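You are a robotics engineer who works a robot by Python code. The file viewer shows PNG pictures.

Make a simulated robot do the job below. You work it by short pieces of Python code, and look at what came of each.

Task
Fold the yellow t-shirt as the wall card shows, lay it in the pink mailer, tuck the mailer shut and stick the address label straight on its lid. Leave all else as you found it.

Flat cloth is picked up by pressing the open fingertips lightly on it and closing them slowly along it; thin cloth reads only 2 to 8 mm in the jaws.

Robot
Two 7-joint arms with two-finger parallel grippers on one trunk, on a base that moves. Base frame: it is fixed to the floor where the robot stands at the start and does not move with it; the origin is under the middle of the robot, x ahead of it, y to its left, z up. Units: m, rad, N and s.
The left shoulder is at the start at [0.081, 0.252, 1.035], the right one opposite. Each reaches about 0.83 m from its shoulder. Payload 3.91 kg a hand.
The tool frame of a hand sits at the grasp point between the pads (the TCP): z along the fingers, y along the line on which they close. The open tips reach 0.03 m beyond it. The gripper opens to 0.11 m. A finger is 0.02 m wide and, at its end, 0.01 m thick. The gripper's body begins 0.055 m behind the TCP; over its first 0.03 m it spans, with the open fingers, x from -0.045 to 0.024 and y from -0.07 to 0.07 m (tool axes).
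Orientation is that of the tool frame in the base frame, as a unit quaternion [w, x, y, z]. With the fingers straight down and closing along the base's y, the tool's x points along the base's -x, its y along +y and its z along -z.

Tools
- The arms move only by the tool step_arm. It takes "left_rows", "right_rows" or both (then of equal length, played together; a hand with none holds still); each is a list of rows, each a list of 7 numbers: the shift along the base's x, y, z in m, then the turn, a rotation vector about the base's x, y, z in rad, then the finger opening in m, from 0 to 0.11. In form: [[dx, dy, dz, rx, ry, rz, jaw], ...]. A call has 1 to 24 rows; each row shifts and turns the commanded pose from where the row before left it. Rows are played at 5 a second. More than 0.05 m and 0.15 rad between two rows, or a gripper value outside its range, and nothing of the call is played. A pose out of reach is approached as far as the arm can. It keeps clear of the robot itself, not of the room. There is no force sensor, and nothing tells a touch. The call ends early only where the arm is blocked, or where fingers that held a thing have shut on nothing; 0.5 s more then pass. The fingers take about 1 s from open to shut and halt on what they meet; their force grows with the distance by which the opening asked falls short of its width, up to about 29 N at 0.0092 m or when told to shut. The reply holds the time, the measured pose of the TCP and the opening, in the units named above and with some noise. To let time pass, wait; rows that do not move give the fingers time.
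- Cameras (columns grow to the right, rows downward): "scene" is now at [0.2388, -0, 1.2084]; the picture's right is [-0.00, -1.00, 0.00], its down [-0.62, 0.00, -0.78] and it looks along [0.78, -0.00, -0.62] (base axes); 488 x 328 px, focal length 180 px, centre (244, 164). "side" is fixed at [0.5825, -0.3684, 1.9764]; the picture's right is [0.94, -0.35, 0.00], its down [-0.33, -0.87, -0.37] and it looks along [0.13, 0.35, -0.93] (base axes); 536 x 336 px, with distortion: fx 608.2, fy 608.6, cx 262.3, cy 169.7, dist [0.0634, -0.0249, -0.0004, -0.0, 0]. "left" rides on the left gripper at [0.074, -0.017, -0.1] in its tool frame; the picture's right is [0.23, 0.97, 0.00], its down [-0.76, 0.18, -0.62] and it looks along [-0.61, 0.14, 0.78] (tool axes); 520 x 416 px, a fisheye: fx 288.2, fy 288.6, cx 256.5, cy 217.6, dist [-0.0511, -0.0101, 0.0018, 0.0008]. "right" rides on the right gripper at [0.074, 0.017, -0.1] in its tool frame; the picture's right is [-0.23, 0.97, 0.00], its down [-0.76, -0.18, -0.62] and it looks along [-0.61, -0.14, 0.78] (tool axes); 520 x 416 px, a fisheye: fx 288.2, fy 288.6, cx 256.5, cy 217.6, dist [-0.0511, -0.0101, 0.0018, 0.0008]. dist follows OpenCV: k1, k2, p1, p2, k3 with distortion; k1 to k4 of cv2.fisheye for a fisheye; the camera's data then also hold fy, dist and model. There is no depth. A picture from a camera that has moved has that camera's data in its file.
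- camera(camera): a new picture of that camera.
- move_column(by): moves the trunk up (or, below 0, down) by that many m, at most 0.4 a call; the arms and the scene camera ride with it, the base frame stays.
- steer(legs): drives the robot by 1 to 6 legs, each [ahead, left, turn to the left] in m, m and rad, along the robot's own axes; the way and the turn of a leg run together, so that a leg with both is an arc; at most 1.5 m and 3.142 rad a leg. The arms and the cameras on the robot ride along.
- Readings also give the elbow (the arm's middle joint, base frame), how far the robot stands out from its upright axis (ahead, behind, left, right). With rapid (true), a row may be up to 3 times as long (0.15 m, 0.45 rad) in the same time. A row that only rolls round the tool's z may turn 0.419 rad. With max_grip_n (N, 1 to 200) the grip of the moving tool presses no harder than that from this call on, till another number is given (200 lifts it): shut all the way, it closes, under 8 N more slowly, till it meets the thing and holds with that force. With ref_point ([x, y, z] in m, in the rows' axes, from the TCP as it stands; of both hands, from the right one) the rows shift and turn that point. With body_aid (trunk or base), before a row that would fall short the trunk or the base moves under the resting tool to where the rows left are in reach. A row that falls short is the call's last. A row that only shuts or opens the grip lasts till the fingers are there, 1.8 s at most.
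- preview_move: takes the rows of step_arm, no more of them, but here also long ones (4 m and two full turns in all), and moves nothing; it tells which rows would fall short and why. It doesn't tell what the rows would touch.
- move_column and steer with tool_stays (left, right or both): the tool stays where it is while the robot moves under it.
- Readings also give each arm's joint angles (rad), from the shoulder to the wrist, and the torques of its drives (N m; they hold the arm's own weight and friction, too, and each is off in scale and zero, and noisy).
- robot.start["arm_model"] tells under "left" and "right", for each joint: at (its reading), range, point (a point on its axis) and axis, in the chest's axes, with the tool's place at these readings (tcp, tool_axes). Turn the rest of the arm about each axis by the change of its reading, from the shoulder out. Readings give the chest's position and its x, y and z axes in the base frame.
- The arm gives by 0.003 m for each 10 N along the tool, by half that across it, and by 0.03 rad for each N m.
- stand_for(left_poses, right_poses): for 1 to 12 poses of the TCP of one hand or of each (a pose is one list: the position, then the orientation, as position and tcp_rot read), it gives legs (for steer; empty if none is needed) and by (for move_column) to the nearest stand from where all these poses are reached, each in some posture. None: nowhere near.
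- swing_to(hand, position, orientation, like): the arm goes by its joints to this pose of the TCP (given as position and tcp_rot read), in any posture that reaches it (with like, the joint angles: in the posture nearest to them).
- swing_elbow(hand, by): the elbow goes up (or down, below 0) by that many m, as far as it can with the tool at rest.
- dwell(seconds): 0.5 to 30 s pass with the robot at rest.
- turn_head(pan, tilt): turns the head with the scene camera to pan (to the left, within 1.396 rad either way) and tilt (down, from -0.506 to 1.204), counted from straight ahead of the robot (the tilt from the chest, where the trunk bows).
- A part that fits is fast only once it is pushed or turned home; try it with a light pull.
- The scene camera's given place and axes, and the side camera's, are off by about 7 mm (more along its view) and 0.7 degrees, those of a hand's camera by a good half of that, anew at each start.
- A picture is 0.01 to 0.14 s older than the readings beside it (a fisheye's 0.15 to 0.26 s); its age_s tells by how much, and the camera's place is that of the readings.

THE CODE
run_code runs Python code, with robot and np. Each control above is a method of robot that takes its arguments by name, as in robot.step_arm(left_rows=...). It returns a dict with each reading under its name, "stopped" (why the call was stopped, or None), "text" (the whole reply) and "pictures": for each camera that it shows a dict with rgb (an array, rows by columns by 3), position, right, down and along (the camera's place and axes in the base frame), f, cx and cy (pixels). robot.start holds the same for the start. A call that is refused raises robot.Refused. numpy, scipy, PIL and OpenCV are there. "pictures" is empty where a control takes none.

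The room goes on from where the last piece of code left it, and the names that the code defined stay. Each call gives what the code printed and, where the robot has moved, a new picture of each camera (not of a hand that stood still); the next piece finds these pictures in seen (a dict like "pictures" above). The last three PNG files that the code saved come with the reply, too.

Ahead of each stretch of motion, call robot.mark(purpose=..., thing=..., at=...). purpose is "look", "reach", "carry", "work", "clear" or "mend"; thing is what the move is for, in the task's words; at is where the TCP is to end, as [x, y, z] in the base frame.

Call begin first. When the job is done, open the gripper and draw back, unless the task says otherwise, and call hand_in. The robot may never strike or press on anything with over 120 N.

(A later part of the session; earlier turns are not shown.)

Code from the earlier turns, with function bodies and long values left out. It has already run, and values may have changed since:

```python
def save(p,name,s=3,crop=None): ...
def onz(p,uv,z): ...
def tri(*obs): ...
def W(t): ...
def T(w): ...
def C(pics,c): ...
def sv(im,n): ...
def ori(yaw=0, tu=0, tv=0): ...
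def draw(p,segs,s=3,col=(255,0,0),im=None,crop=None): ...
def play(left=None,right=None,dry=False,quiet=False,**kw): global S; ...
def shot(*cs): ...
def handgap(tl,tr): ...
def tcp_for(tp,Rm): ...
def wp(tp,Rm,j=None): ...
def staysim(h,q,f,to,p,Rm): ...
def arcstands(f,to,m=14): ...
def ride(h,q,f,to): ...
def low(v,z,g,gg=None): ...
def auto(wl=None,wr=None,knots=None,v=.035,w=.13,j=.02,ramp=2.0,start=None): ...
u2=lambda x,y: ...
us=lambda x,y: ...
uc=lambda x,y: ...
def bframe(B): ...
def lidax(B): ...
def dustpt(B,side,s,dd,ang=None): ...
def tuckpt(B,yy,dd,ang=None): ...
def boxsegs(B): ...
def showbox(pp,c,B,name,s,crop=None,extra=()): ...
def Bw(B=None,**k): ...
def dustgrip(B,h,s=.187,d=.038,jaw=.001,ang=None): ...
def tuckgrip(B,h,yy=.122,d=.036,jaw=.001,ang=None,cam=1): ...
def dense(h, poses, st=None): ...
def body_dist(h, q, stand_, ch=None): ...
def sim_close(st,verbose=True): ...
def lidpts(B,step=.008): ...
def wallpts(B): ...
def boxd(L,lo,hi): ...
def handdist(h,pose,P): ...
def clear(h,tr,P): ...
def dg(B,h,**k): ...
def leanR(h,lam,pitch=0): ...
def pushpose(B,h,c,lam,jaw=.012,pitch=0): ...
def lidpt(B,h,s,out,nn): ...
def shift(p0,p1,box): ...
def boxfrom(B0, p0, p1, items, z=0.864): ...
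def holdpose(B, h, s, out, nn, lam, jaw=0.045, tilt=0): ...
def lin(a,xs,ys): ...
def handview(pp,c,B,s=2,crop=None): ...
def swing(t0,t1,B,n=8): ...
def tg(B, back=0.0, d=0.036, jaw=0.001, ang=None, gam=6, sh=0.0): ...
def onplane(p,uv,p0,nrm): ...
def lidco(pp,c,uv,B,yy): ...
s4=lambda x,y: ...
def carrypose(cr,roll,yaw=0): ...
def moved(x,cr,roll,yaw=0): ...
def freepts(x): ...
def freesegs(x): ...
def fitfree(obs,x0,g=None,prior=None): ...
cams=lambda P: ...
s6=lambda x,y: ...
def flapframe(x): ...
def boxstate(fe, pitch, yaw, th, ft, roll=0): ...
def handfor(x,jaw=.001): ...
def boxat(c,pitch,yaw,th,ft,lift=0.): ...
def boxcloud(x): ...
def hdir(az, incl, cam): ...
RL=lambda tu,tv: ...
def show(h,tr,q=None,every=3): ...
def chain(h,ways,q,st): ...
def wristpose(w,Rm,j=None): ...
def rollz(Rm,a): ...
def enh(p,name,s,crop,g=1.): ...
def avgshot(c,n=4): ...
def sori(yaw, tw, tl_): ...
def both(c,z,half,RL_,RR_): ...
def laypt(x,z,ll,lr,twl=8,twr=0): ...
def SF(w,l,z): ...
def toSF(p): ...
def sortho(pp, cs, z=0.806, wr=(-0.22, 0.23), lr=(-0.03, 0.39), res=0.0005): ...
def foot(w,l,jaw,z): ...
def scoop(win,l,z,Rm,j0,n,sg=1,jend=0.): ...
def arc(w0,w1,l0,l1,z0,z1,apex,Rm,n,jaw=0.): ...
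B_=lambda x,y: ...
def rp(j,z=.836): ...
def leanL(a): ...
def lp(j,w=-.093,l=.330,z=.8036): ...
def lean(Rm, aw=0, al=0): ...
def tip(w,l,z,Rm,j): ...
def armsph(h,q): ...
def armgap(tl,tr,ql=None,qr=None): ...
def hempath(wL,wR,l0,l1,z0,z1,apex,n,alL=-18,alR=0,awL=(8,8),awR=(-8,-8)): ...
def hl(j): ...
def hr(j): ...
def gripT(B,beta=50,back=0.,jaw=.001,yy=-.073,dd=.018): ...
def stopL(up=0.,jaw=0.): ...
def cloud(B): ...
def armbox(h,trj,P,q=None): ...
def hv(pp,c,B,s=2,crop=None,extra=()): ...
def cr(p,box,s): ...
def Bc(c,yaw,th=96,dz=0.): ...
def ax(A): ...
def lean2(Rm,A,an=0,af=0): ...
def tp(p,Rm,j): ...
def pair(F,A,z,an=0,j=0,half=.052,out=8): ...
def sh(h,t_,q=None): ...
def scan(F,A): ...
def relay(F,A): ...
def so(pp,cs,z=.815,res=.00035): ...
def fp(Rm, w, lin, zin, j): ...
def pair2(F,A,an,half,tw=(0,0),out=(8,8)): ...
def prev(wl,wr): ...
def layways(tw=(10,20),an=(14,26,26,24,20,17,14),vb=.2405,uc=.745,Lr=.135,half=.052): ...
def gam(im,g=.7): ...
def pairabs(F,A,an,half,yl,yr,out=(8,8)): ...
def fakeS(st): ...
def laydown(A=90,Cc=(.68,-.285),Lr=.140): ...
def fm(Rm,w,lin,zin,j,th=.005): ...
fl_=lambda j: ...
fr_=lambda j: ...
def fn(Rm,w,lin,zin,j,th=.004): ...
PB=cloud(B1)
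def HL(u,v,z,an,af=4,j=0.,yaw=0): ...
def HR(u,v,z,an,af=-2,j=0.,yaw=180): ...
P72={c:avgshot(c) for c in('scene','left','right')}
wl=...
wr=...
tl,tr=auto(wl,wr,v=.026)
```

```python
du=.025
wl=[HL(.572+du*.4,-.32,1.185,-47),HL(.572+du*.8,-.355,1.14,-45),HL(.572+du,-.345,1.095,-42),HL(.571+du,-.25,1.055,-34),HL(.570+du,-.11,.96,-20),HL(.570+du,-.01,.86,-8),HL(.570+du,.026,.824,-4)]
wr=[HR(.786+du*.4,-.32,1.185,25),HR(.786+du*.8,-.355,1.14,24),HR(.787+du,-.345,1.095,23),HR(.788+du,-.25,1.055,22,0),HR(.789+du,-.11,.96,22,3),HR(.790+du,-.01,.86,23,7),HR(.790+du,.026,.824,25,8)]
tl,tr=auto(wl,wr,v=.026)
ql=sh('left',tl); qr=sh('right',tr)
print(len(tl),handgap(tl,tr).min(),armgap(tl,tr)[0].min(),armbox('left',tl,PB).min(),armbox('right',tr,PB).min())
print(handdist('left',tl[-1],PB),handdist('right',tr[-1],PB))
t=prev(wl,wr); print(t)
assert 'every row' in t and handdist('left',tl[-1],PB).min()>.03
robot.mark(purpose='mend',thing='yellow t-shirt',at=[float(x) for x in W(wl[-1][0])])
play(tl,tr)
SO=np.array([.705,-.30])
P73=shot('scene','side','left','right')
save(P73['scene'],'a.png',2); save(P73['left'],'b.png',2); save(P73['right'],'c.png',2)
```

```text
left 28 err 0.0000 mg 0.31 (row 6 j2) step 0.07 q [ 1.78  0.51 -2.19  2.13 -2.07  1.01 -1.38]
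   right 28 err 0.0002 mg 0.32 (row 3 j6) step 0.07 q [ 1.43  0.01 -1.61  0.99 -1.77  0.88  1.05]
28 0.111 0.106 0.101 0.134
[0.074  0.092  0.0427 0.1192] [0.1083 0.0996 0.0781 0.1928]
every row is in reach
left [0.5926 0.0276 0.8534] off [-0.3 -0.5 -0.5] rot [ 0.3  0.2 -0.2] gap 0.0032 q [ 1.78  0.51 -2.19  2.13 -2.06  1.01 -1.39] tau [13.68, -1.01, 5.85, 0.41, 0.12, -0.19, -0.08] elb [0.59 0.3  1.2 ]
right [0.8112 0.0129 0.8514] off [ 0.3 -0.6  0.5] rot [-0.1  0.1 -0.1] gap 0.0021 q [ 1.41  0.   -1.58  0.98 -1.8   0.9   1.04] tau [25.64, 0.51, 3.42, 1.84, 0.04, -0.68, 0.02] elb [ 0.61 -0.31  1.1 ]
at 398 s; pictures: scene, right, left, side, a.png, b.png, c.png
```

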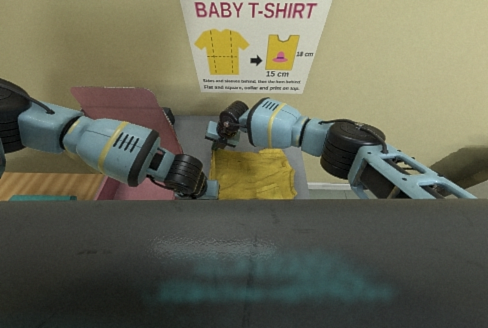

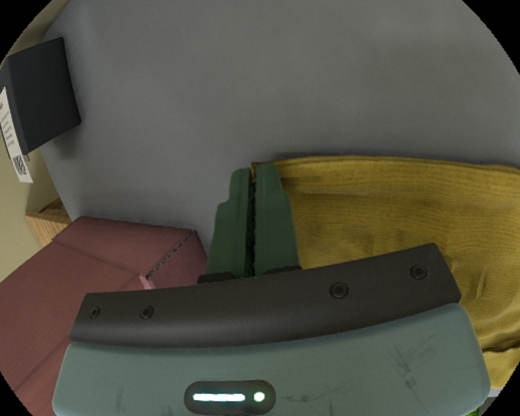

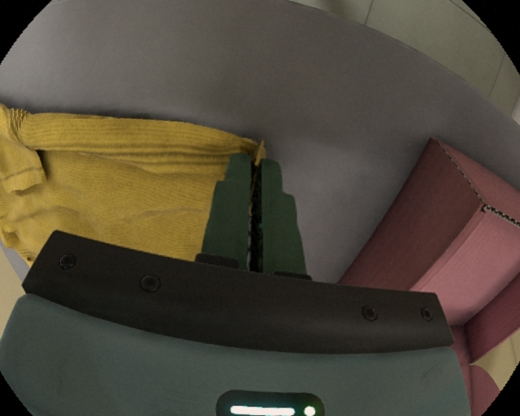

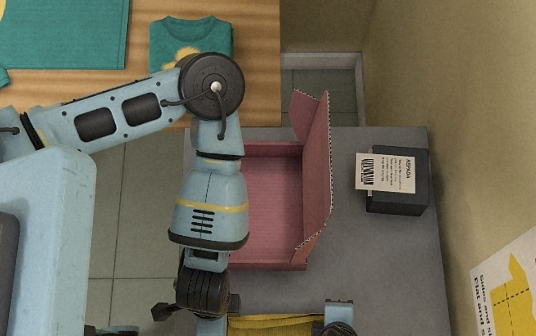

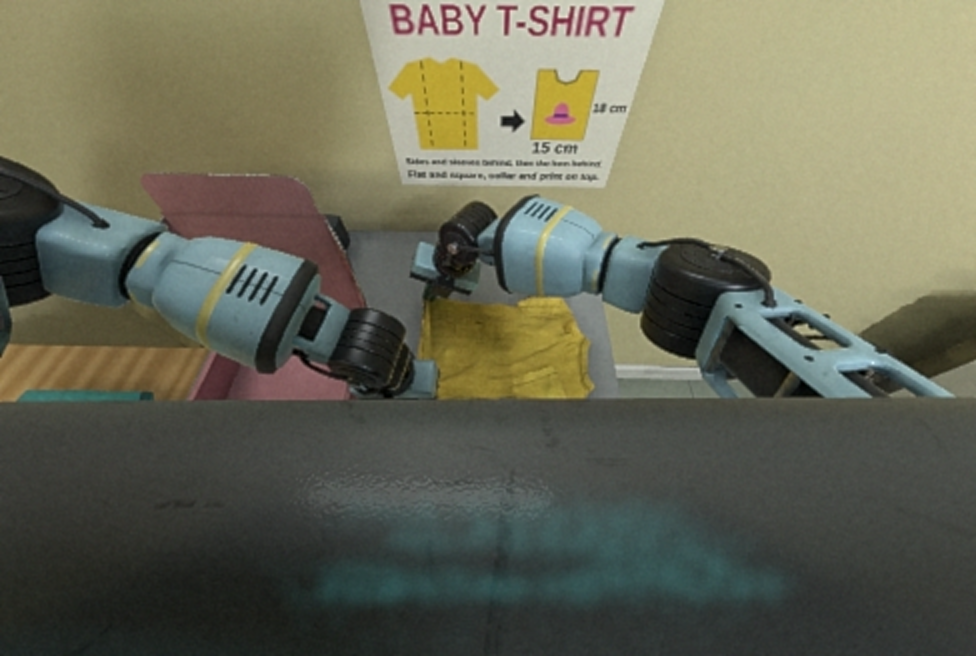

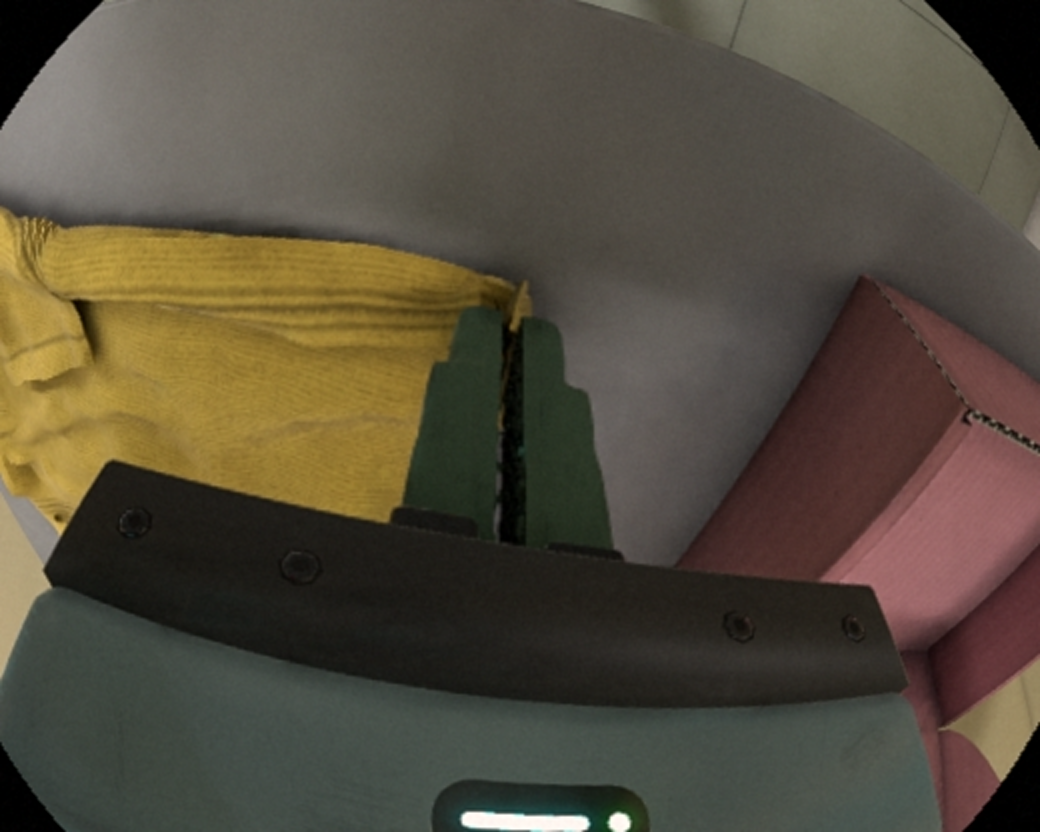

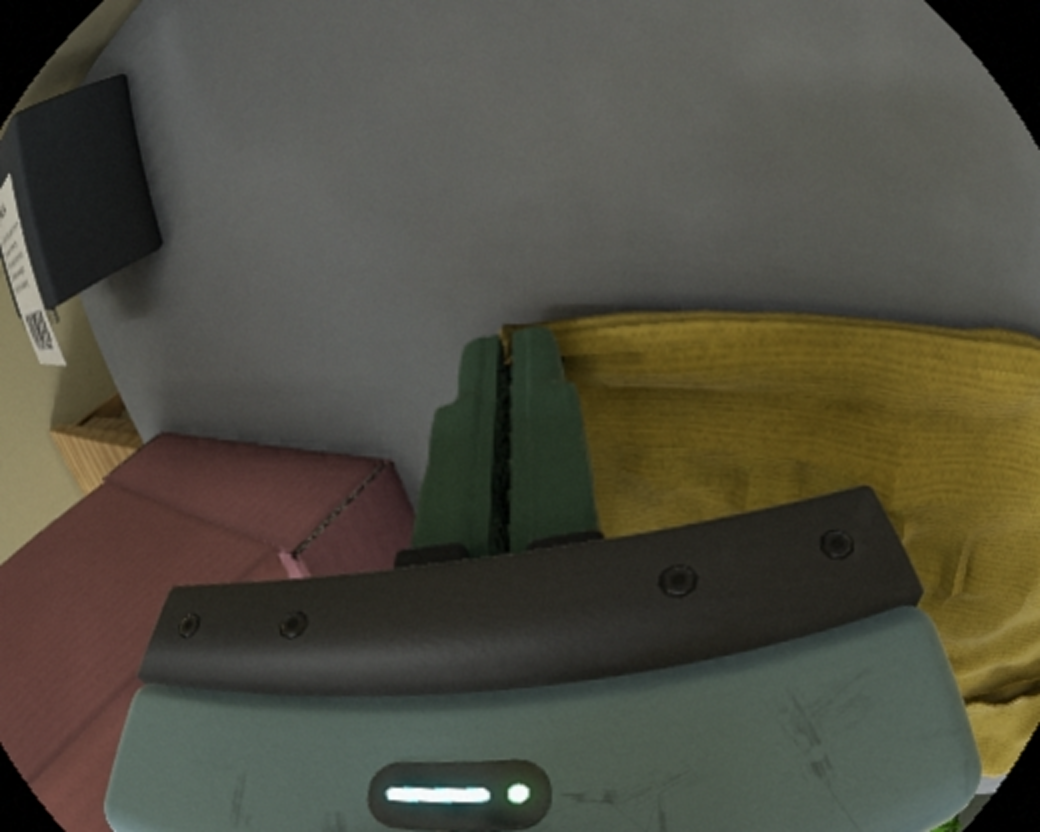

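```python
P73={c:avgshot(c) for c in('scene','left','right','side')}
sv(cr(P73['scene'],(200,135,320,205),10),'a.png')
sv(sortho(P73,['scene','left'],z=.806,wr=(-.2,.2),lr=(-.05,.37),res=.0006),'b.png')
sv(cr(P73['left'],(0,90,280,290),4),'c.png')
```

```text
at 398 s; pictures: a.png, b.png, c.png
```

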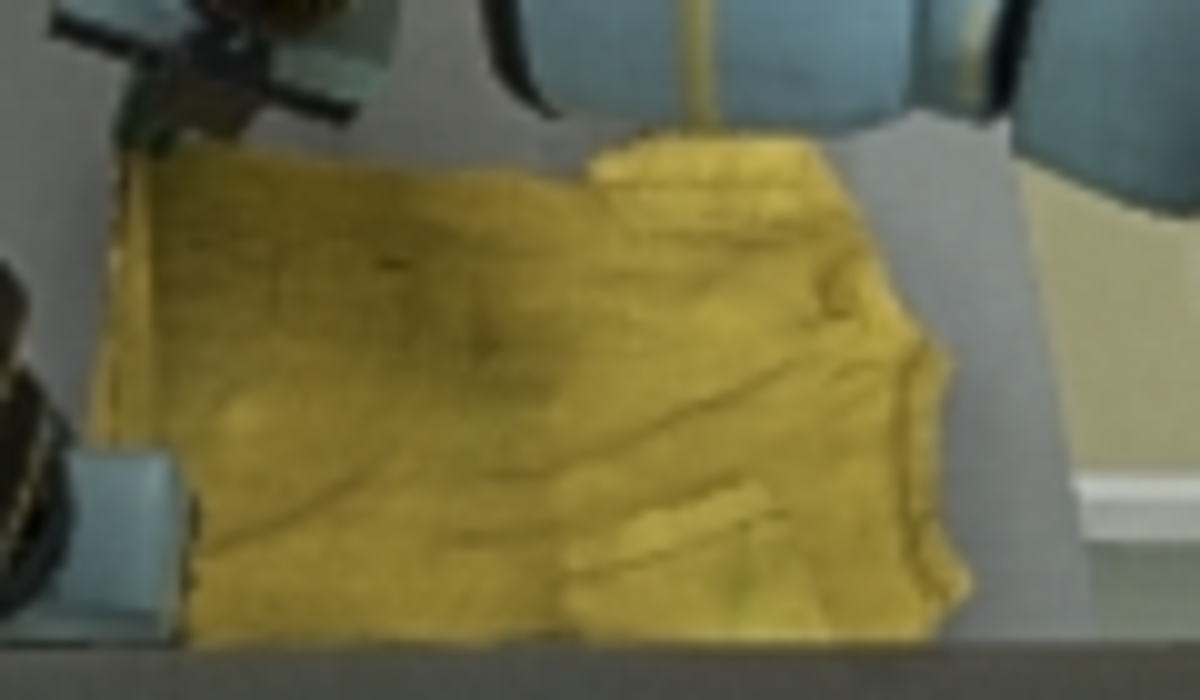

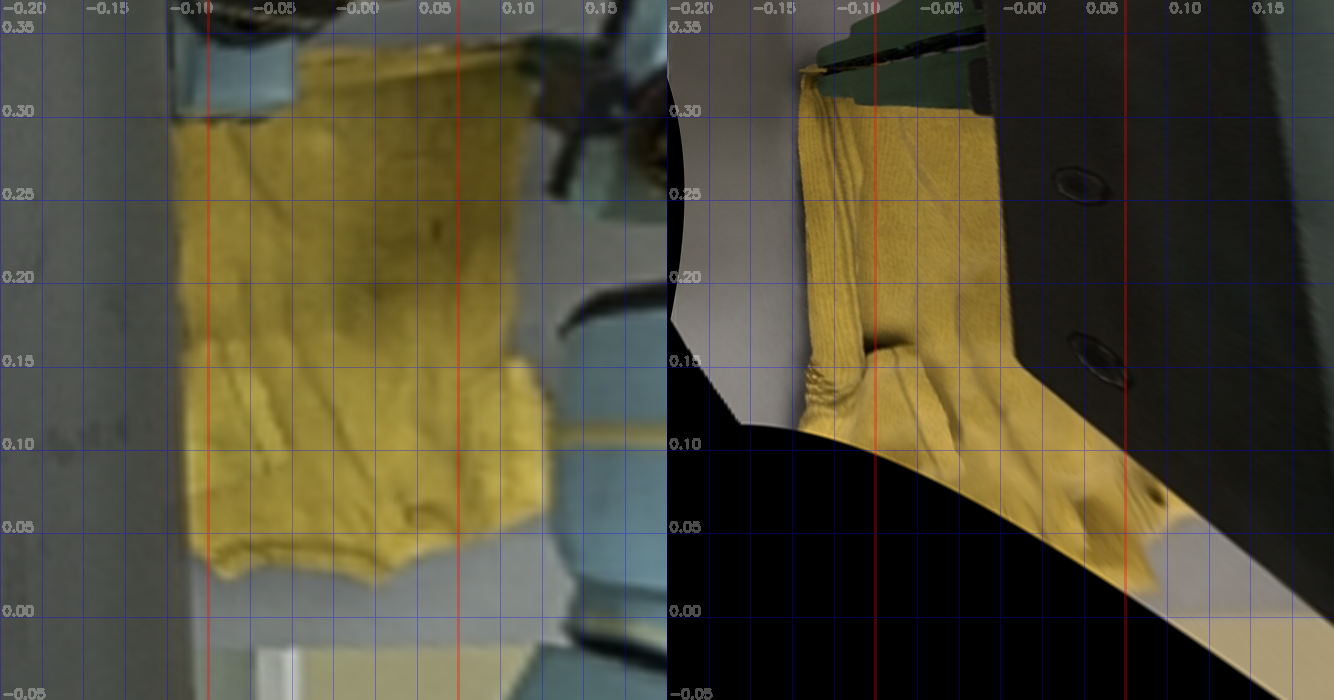

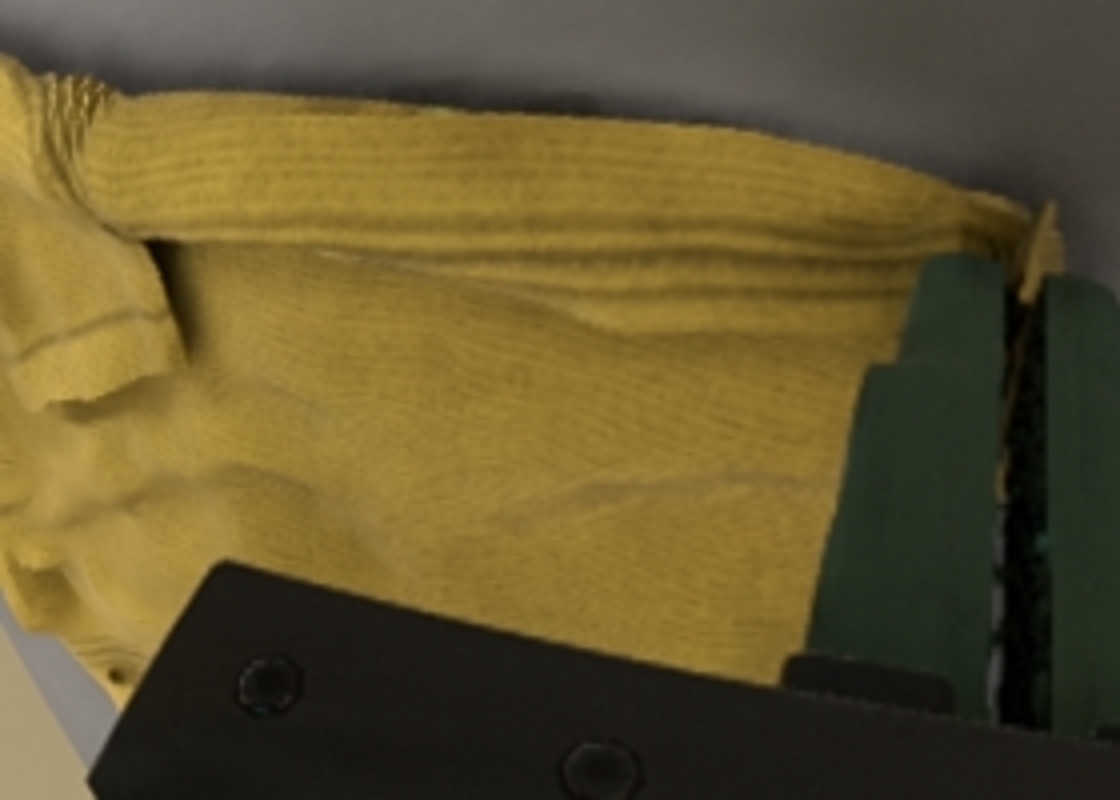

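```python
def UP(u,v,z,yaw,j,tu=0,tv=0): return [np.array([u,v,z]),ori(yaw,tu,tv),j]
wl=[HL(.594,.034,.812,2),HL(.594,.044,.812,6,j=.02),HL(.594,.058,.822,10,j=.024),HL(.594,.045,.87,6,j=.03,yaw=-15),UP(.60,.03,.95,-90,.04,4,0)]
wr=[HR(.817,.034,.812,26,9),HR(.817,.044,.812,27,9,j=.02),HR(.817,.058,.822,28,9,j=.024),HR(.80,.02,.88,24,7,j=.03,yaw=170),UP(.715,-.20,.975,90,.04,0,0)]
tl,tr=auto(wl,wr,v=.03,j=.012)
ql=sh('left',tl); qr=sh('right',tr)
print(len(tl),handgap(tl,tr).min(),armgap(tl,tr)[0].min(),armbox('left',tl,PB).min(),armbox('right',tr,PB).min())
print(np.min([handdist('left',x,PB) for x in tl],0),np.min([handdist('right',x,PB) for x in tr],0))
t=prev(wl,wr); print(t)
```

```text
left 20 err 0.0001 mg 0.03 (row 19 j7) step 0.13 q [ 2.16  0.43 -2.26  2.24 -1.74  0.97 -2.97]
   right 20 err 0.0001 mg 0.13 (row 19 j7) step 0.17 q [ 1.59  0.55 -1.49  1.83 -1.77  1.59  2.87]
20 0.09 0.09 0.097 0.109
[0.0373 0.0752 0.0385 0.1137] [0.0918 0.0685 0.051  0.1706]
every row is in reach
at 398 s; pictures: scene, side
```

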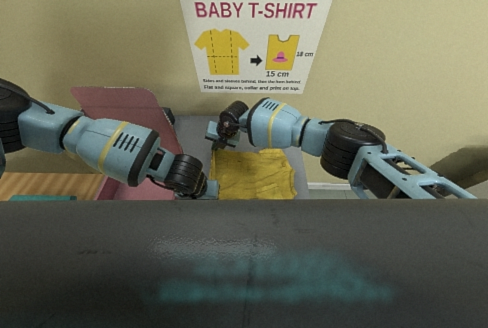

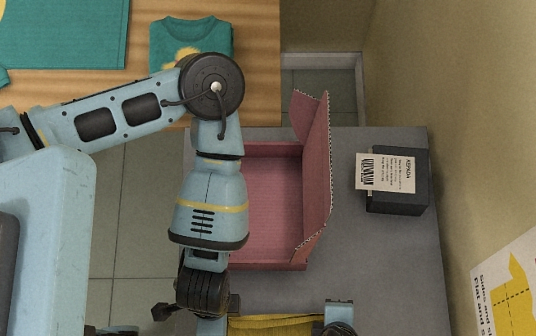

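```python
wl=[HL(.594,.034,.812,2),HL(.594,.044,.812,6,j=.02),HL(.594,.056,.824,10,j=.024),HL(.594,.04,.87,6,j=.03,yaw=15),UP(.62,.015,.94,90,.04,0,0)]
wr=[HR(.817,.034,.812,26,9),HR(.817,.044,.812,27,9,j=.02),HR(.817,.056,.824,28,9,j=.024),HR(.80,.01,.88,24,7,j=.03,yaw=170),UP(.715,-.215,.965,100,.04,0,0)]
tl,tr=auto(wl,wr,v=.03,j=.012)
ql=sh('left',tl); qr=sh('right',tr)
print(len(tl),handgap(tl,tr).min(),armgap(tl,tr)[0].min(),armbox('left',tl,PB).min(),armbox('right',tr,PB).min())
print(np.min([handdist('left',x,PB) for x in tl],0),np.min([handdist('right',x,PB) for x in tr],0))
assert handgap(tl,tr).min()>.025
robot.mark(purpose='mend',thing='yellow t-shirt',at=[float(x) for x in W(wl[-1][0])])
play(tl,tr)
P74={c:avgshot(c) for c in('scene','left','right','side')}
save(P74['right'],'a.png',2)
sv(sortho(P74,['right','left'],z=.806,wr=(-.2,.2),lr=(-.03,.39),res=.0005),'b.png')
save(P74['left'],'c.png',2)
```

```text
left 20 err 0.0000 mg 0.33 (row 8 j4) step 0.11 q [ 1.81  0.53 -1.9   2.1  -1.75  1.29 -0.01]
   right 20 err 0.0001 mg 0.32 (row 19 j7) step 0.15 q [ 1.61  0.59 -1.54  1.84 -1.76  1.53  2.68]
20 0.075 0.085 0.097 0.111
[0.0395 0.0772 0.0385 0.114 ] [0.0934 0.0701 0.0531 0.1724]
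left [0.6199 0.0142 0.9397] off [-0.1 -0.8 -0.3] rot [ 0.  -0.2  0. ] gap 0.0378 q [ 1.8   0.53 -1.9   2.1  -1.75  1.29 -0.01] tau [14.69, -0.29, 7.33, -0.46, 0.14, -0.19, -0.02] elb [0.59 0.31 1.22]
right [ 0.7155 -0.2148  0.9655] off [0.5 0.2 0.5] rot [ 0.1  0.4 -0. ] gap 0.0407 q [ 1.61  0.59 -1.55  1.84 -1.75  1.53  2.68] tau [22.02, 2.57, 4.16, 0.46, -0.02, -0.04, 0.06] elb [ 0.6  -0.5   1.18]
at 402 s; pictures: scene, right, left, side, a.png, b.png, c.png
```

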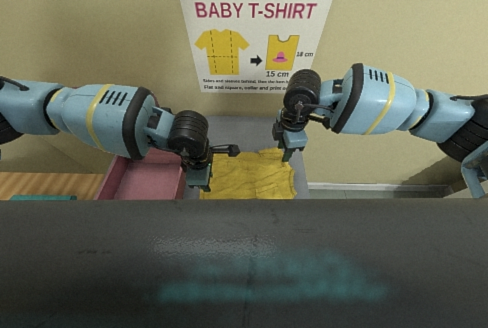

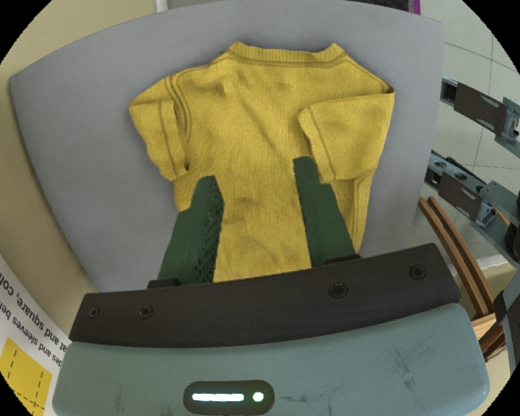

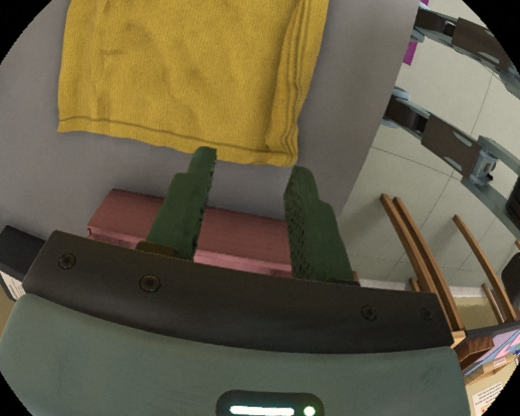

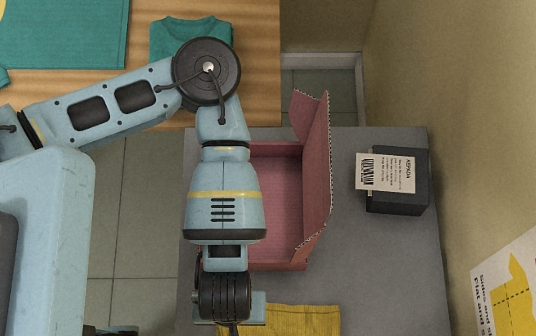

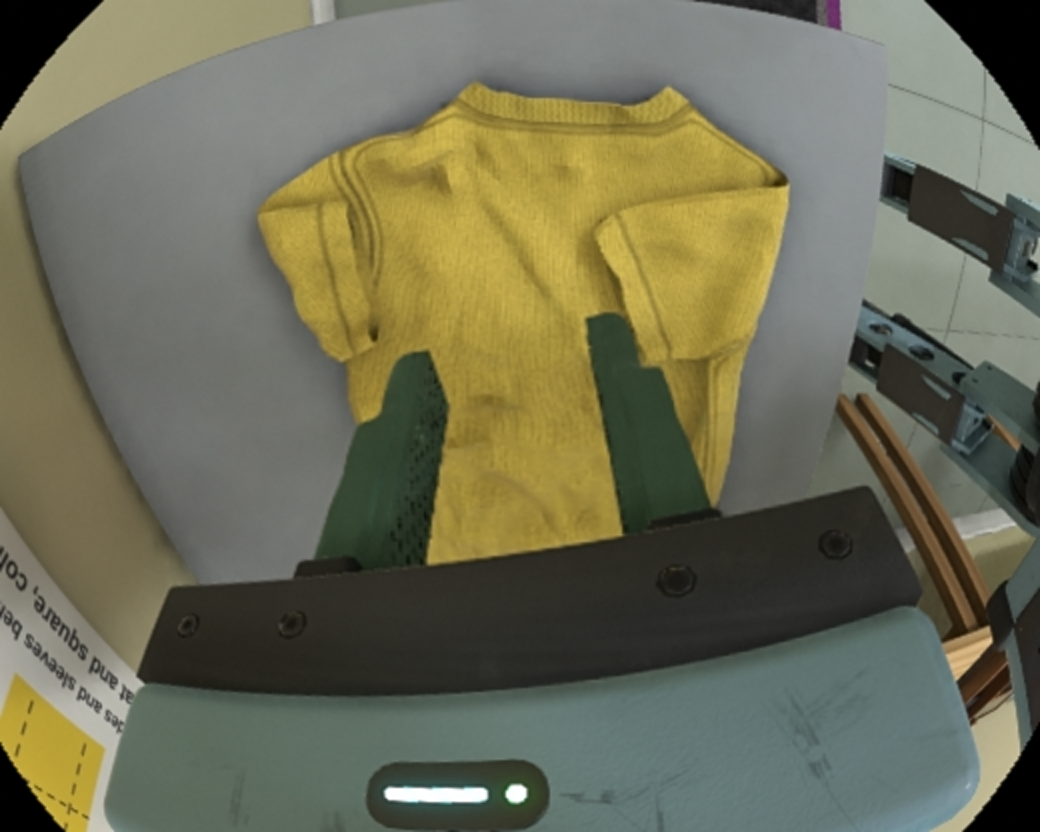

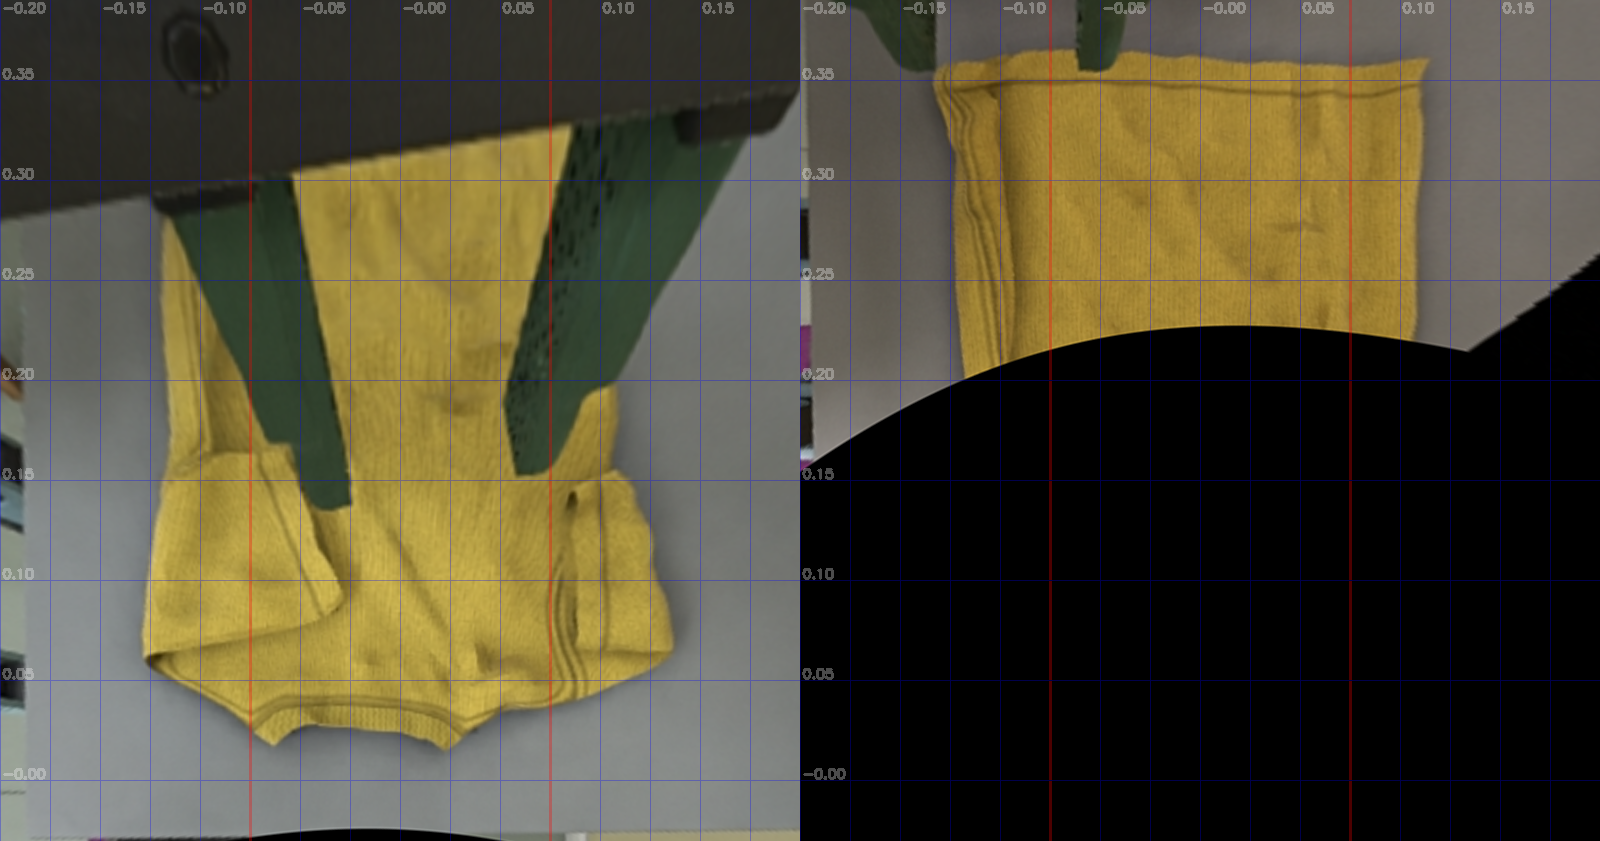

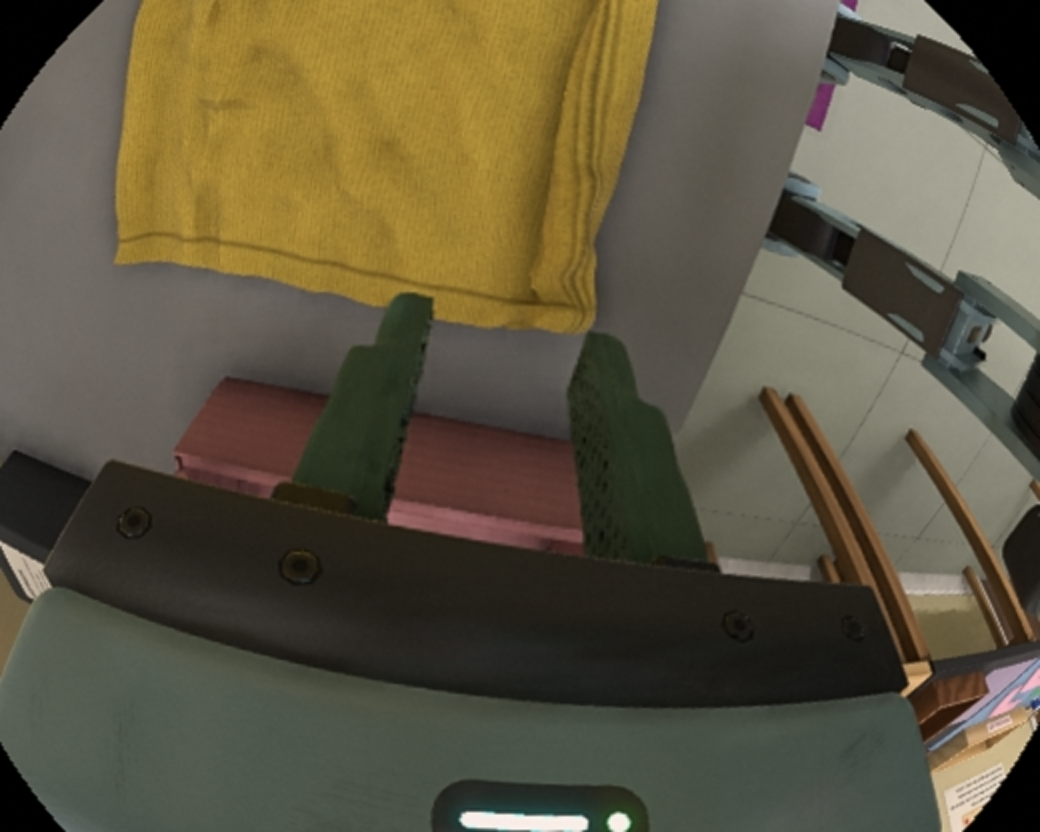

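```python
sv(cr(P74['right'],(270,70,410,210),7),'a.png'); sv(cr(P73['left'],(0,90,140,230),7),'b.png'); sv(cr(P74['right'],(110,50,250,200),7),'c.png')
pR=C(P74,'right'); pL=C(P74,'left')
for nm,p,uv in [('neckN',pR,(335,43.5)),('neckF',pR,(238,42)),('hemF',pL,(57.5,131.5)),('hemN',pL,(297,165))]:
    X=T(onz(p,uv,.804)); print(nm,X,toSF(X))
```

```text
neckN [ 0.6398 -0.2818  0.804 ] [-0.0652  0.0182]
neckF [ 0.7269 -0.2834  0.804 ] [0.0219 0.0166]
hemF [0.8194 0.062  0.804 ] [0.1144 0.362 ]
hemN [0.569  0.0551 0.804 ] [-0.136   0.3551]
at 402 s; pictures: a.png, b.png, c.png
```

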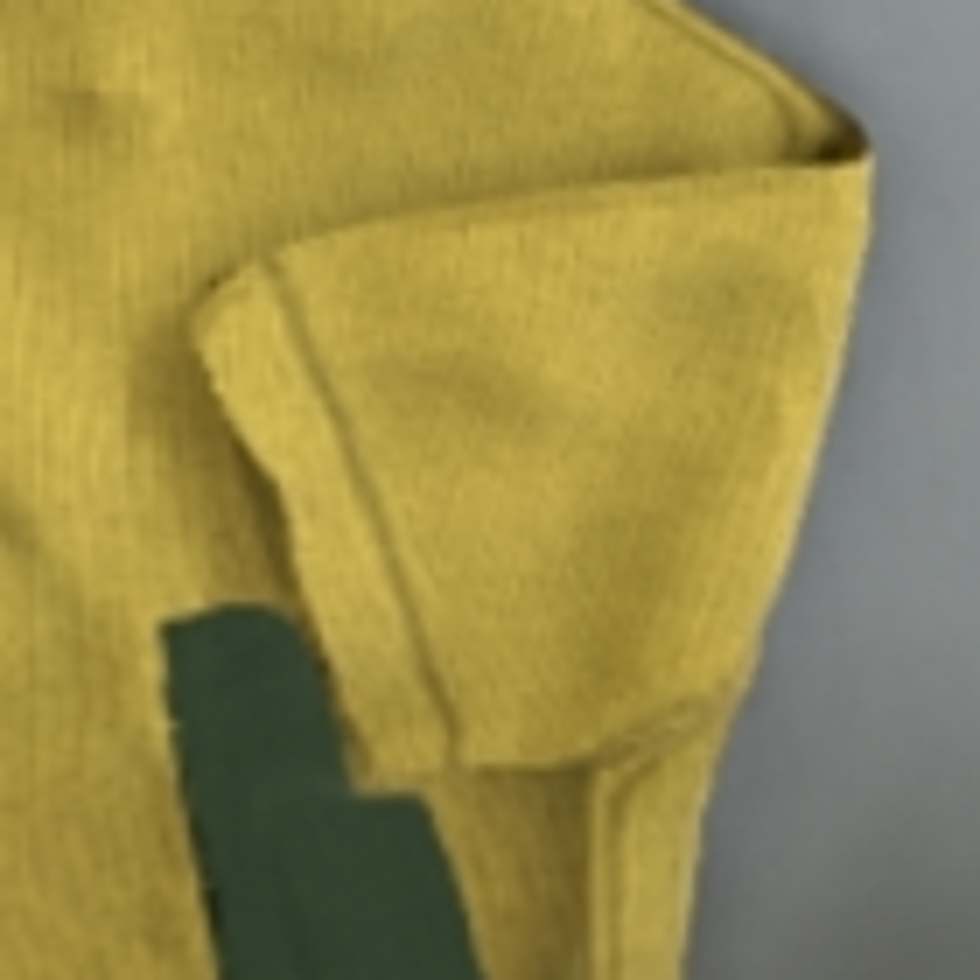

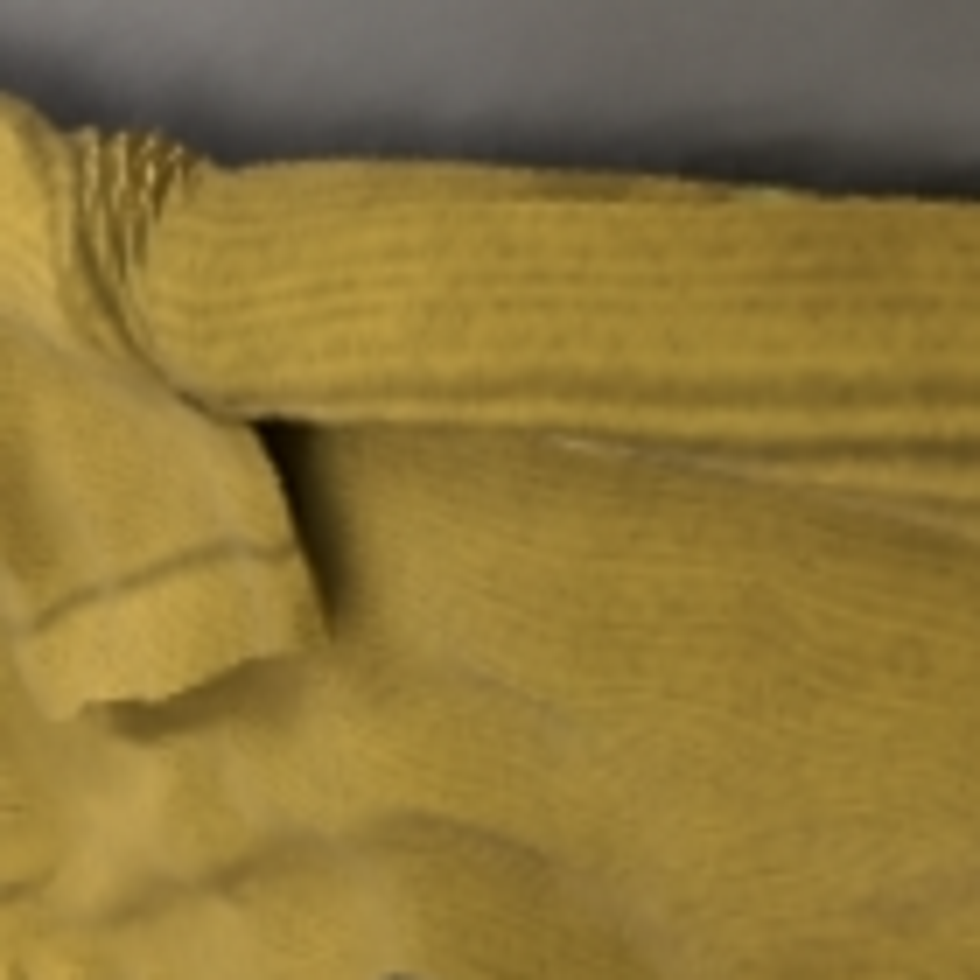

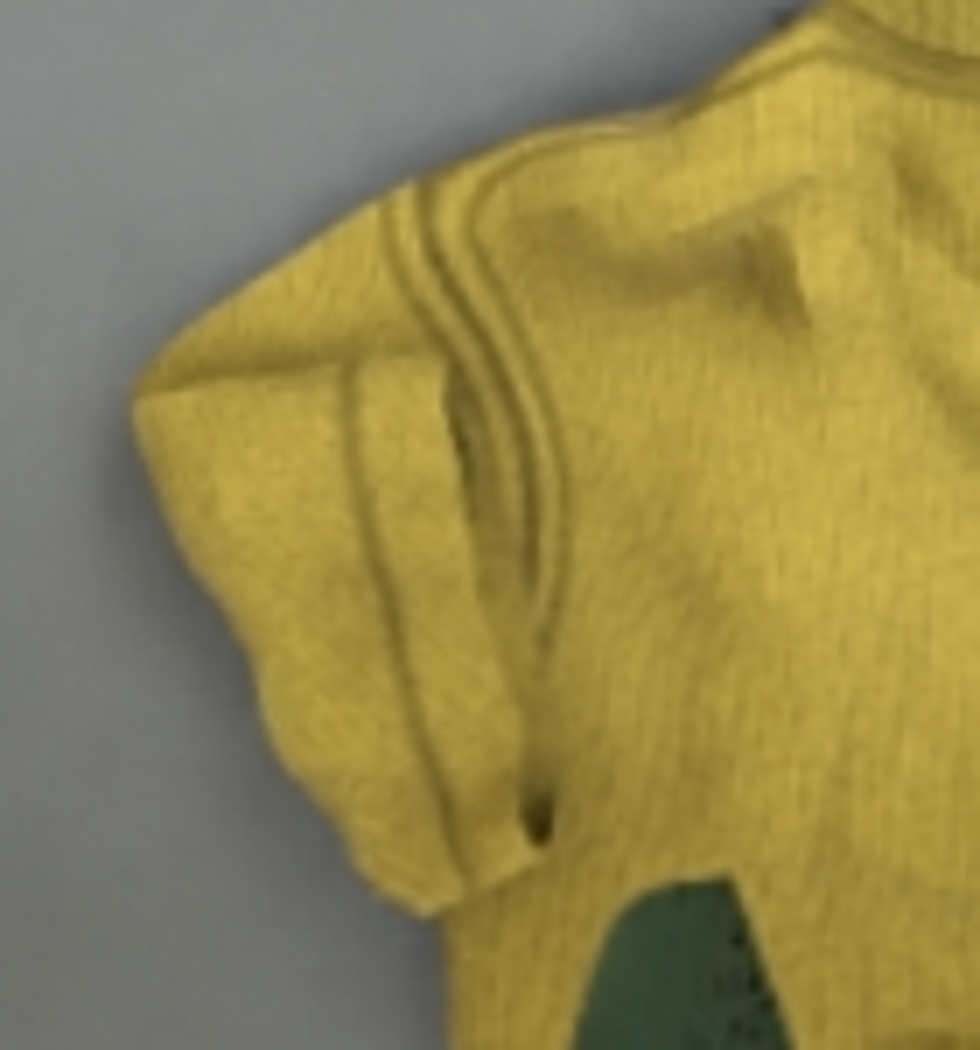

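```python
n0=np.array([.6834,-.2826]); h0=np.array([.6942,.0586]); d=(h0-n0)/np.linalg.norm(h0-n0)
SO=n0.copy(); lv=np.r_[d,0]; wv=np.array([d[1],-d[0],0]); YS=np.degrees(np.arctan2(-d[0],d[1])); print('yaw',YS,np.linalg.norm(h0-n0))
p3=C(P73,'left')
for nm,a,b in [('stitch',(334.1,178.8),(42.1,167.8)),('top',(297.6,116.6),(7.4,192.1))]:
    X,e=tri((pR,a),(p3,b)); X=T(X); print(nm,X,toSF(X),e)
for nm,uv,z in [('cuffN top',(298,117),.814),('cuffN mid',(311,146),.814),('cuffN low',(322,180),.81),('foldN top',(394,93),.812),('foldN pit',(374,173),.812),('cuffF top',(173.5,101),.812),('cuffF low',(187,171),.812),('foldF top',(129,107),.812),('foldF low',(165,178),.812)]:
    X=T(onz(pR,uv,z)); print(nm,toSF(X))
sv(sortho(P74,['right','left'],z=.808,wr=(-.17,.19),lr=(-.03,.37),res=.0005),'b.png')
```

```text
yaw -1.812977384976063 0.34137088335123134
stitch [ 0.6366 -0.1369  0.8083] [-0.0514  0.1441] [array([-1.4,  1. ]), array([-1. , -1.9])]
top [ 0.6778 -0.2073  0.8088] [-0.008   0.0751] [array([-1.9,  1.3]), array([-1. , -1.7])]
cuffN top [-0.0094  0.0724]
cuffN mid [-0.0233  0.1023]
cuffN low [-0.039   0.1435]
foldN top [-0.105   0.0408]
foldN pit [-0.097   0.1326]
cuffF top [0.1054 0.0517]
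cuffF low [0.102  0.1279]
foldF top [0.1523 0.0513]
foldF low [0.1278 0.1349]
at 402 s; pictures: b.png
```

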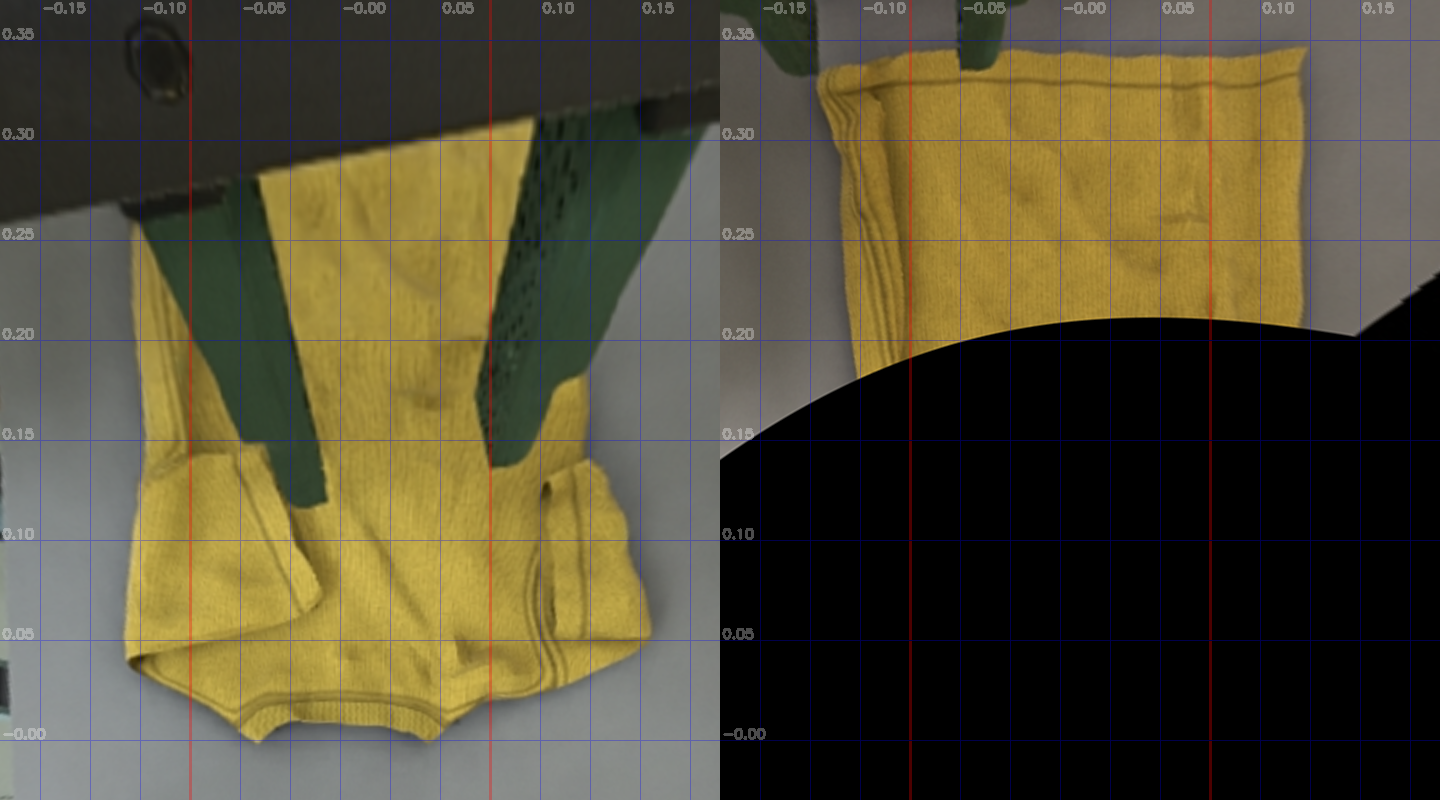

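```python
def fx(Rm,P,j,side,th=.004):
    # pose whose finger on side 'side' (+1: toward +w, -1: toward -w) has its inner tip edge at P
    y=Rm[:,1]*np.sign(Rm[:,1]@wv); return tp(np.array(P,float)-side*y*max(j,th)/2,Rm,j)
RL=ori(90+YS); RR=ori(110+YS)
nrm=RR[:,1]*np.sign(RR[:,1]@wv)
pc=SF(-.0245,.105,.8065)-nrm*.024
print(toSF(pc))
gL=SF(-.101,.321,.8025)
wl=[fx(RL,gL+[0,0,.022],.04,+1)]; wr=[fx(RR,pc+[0,0,.022],.036,-1)]
tl,tr=auto(wl,wr,v=.03)
ql=sh('left',tl); qr=sh('right',tr)
print(len(tl),handgap(tl,tr),armgap(tl,tr)[0].min(),armbox('left',tl,PB).min())
print(np.min([handdist('left',x,PB) for x in tl],0))
```

```text
[-0.0471  0.0968]
   left 7 err 0.0001 mg 0.36 (row 6 j4) step 0.05 q [ 1.65  0.58 -2.05  2.15 -2.03  1.19  0.06]
   right 7 err 0.0000 mg 0.30 (row 5 j7) step 0.04 q [ 1.41  0.5  -1.66  1.87 -2.    1.41  2.7 ]
7 [0.092 0.091 0.09  0.089 0.088 0.088 0.087] 0.095 0.099
[0.0671 0.0686 0.0563 0.1614]
at 402 s; pictures: none, as the robot has not moved
```

```python
robot.mark(purpose='reach',thing='yellow t-shirt, near side',at=[float(x) for x in W(wr[-1][0])])
play(tl,tr)
P75={c:avgshot(c,3) for c in('left','right')}
def marks(P,c,pts,s=2,crop=None): return draw(C(P,c),[W(np.array(p)) for p in pts],s=s,crop=crop)
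def foot(pose,dz=0):
    p,Rm,j=pose; out=[]
    for sg in(1,-1):
        q=np.array([p+Rm@[x,sg*(j/2+y),.03] for x,y in[(-.01,0),(.01,0),(.01,.01),(-.01,.01),(-.01,0)]]); q[:,2]+=dz; out.append(q)
    return out
sv(marks(P75,'right',foot(fx(RR,pc+[0,0,.003],.036,-1))),'a.png'); sv(marks(P75,'left',foot(fx(RL,gL+[0,0,.002],.04,+1))),'b.png')
sv(sortho(P75,['right','left'],z=.808,wr=(-.17,.1),lr=(-.03,.37),res=.0005),'c.png')
```

```text
left [0.5721 0.0412 0.8548] off [-0.5 -0.9  0.3] rot [-0.   0.   0.3] gap 0.0378 q [ 1.65  0.58 -2.05  2.15 -2.03  1.19  0.07] tau [13.44, 0.15, 6.51, 1.38, 0.12, -0.24, -0.07] elb [0.57 0.32 1.17]
right [ 0.6567 -0.1786  0.8585] off [0.2 0.1 0. ] rot [-0.3  0.4 -0.1] gap 0.0377 q [ 1.44  0.5  -1.7   1.86 -1.97  1.39  2.71] tau [20.04, 2.94, 3.85, 1.63, -0.06, -0.09, 0.05] elb [ 0.6  -0.47  1.12]
at 404 s; pictures: scene, right, left, side, a.png, b.png, c.png
```

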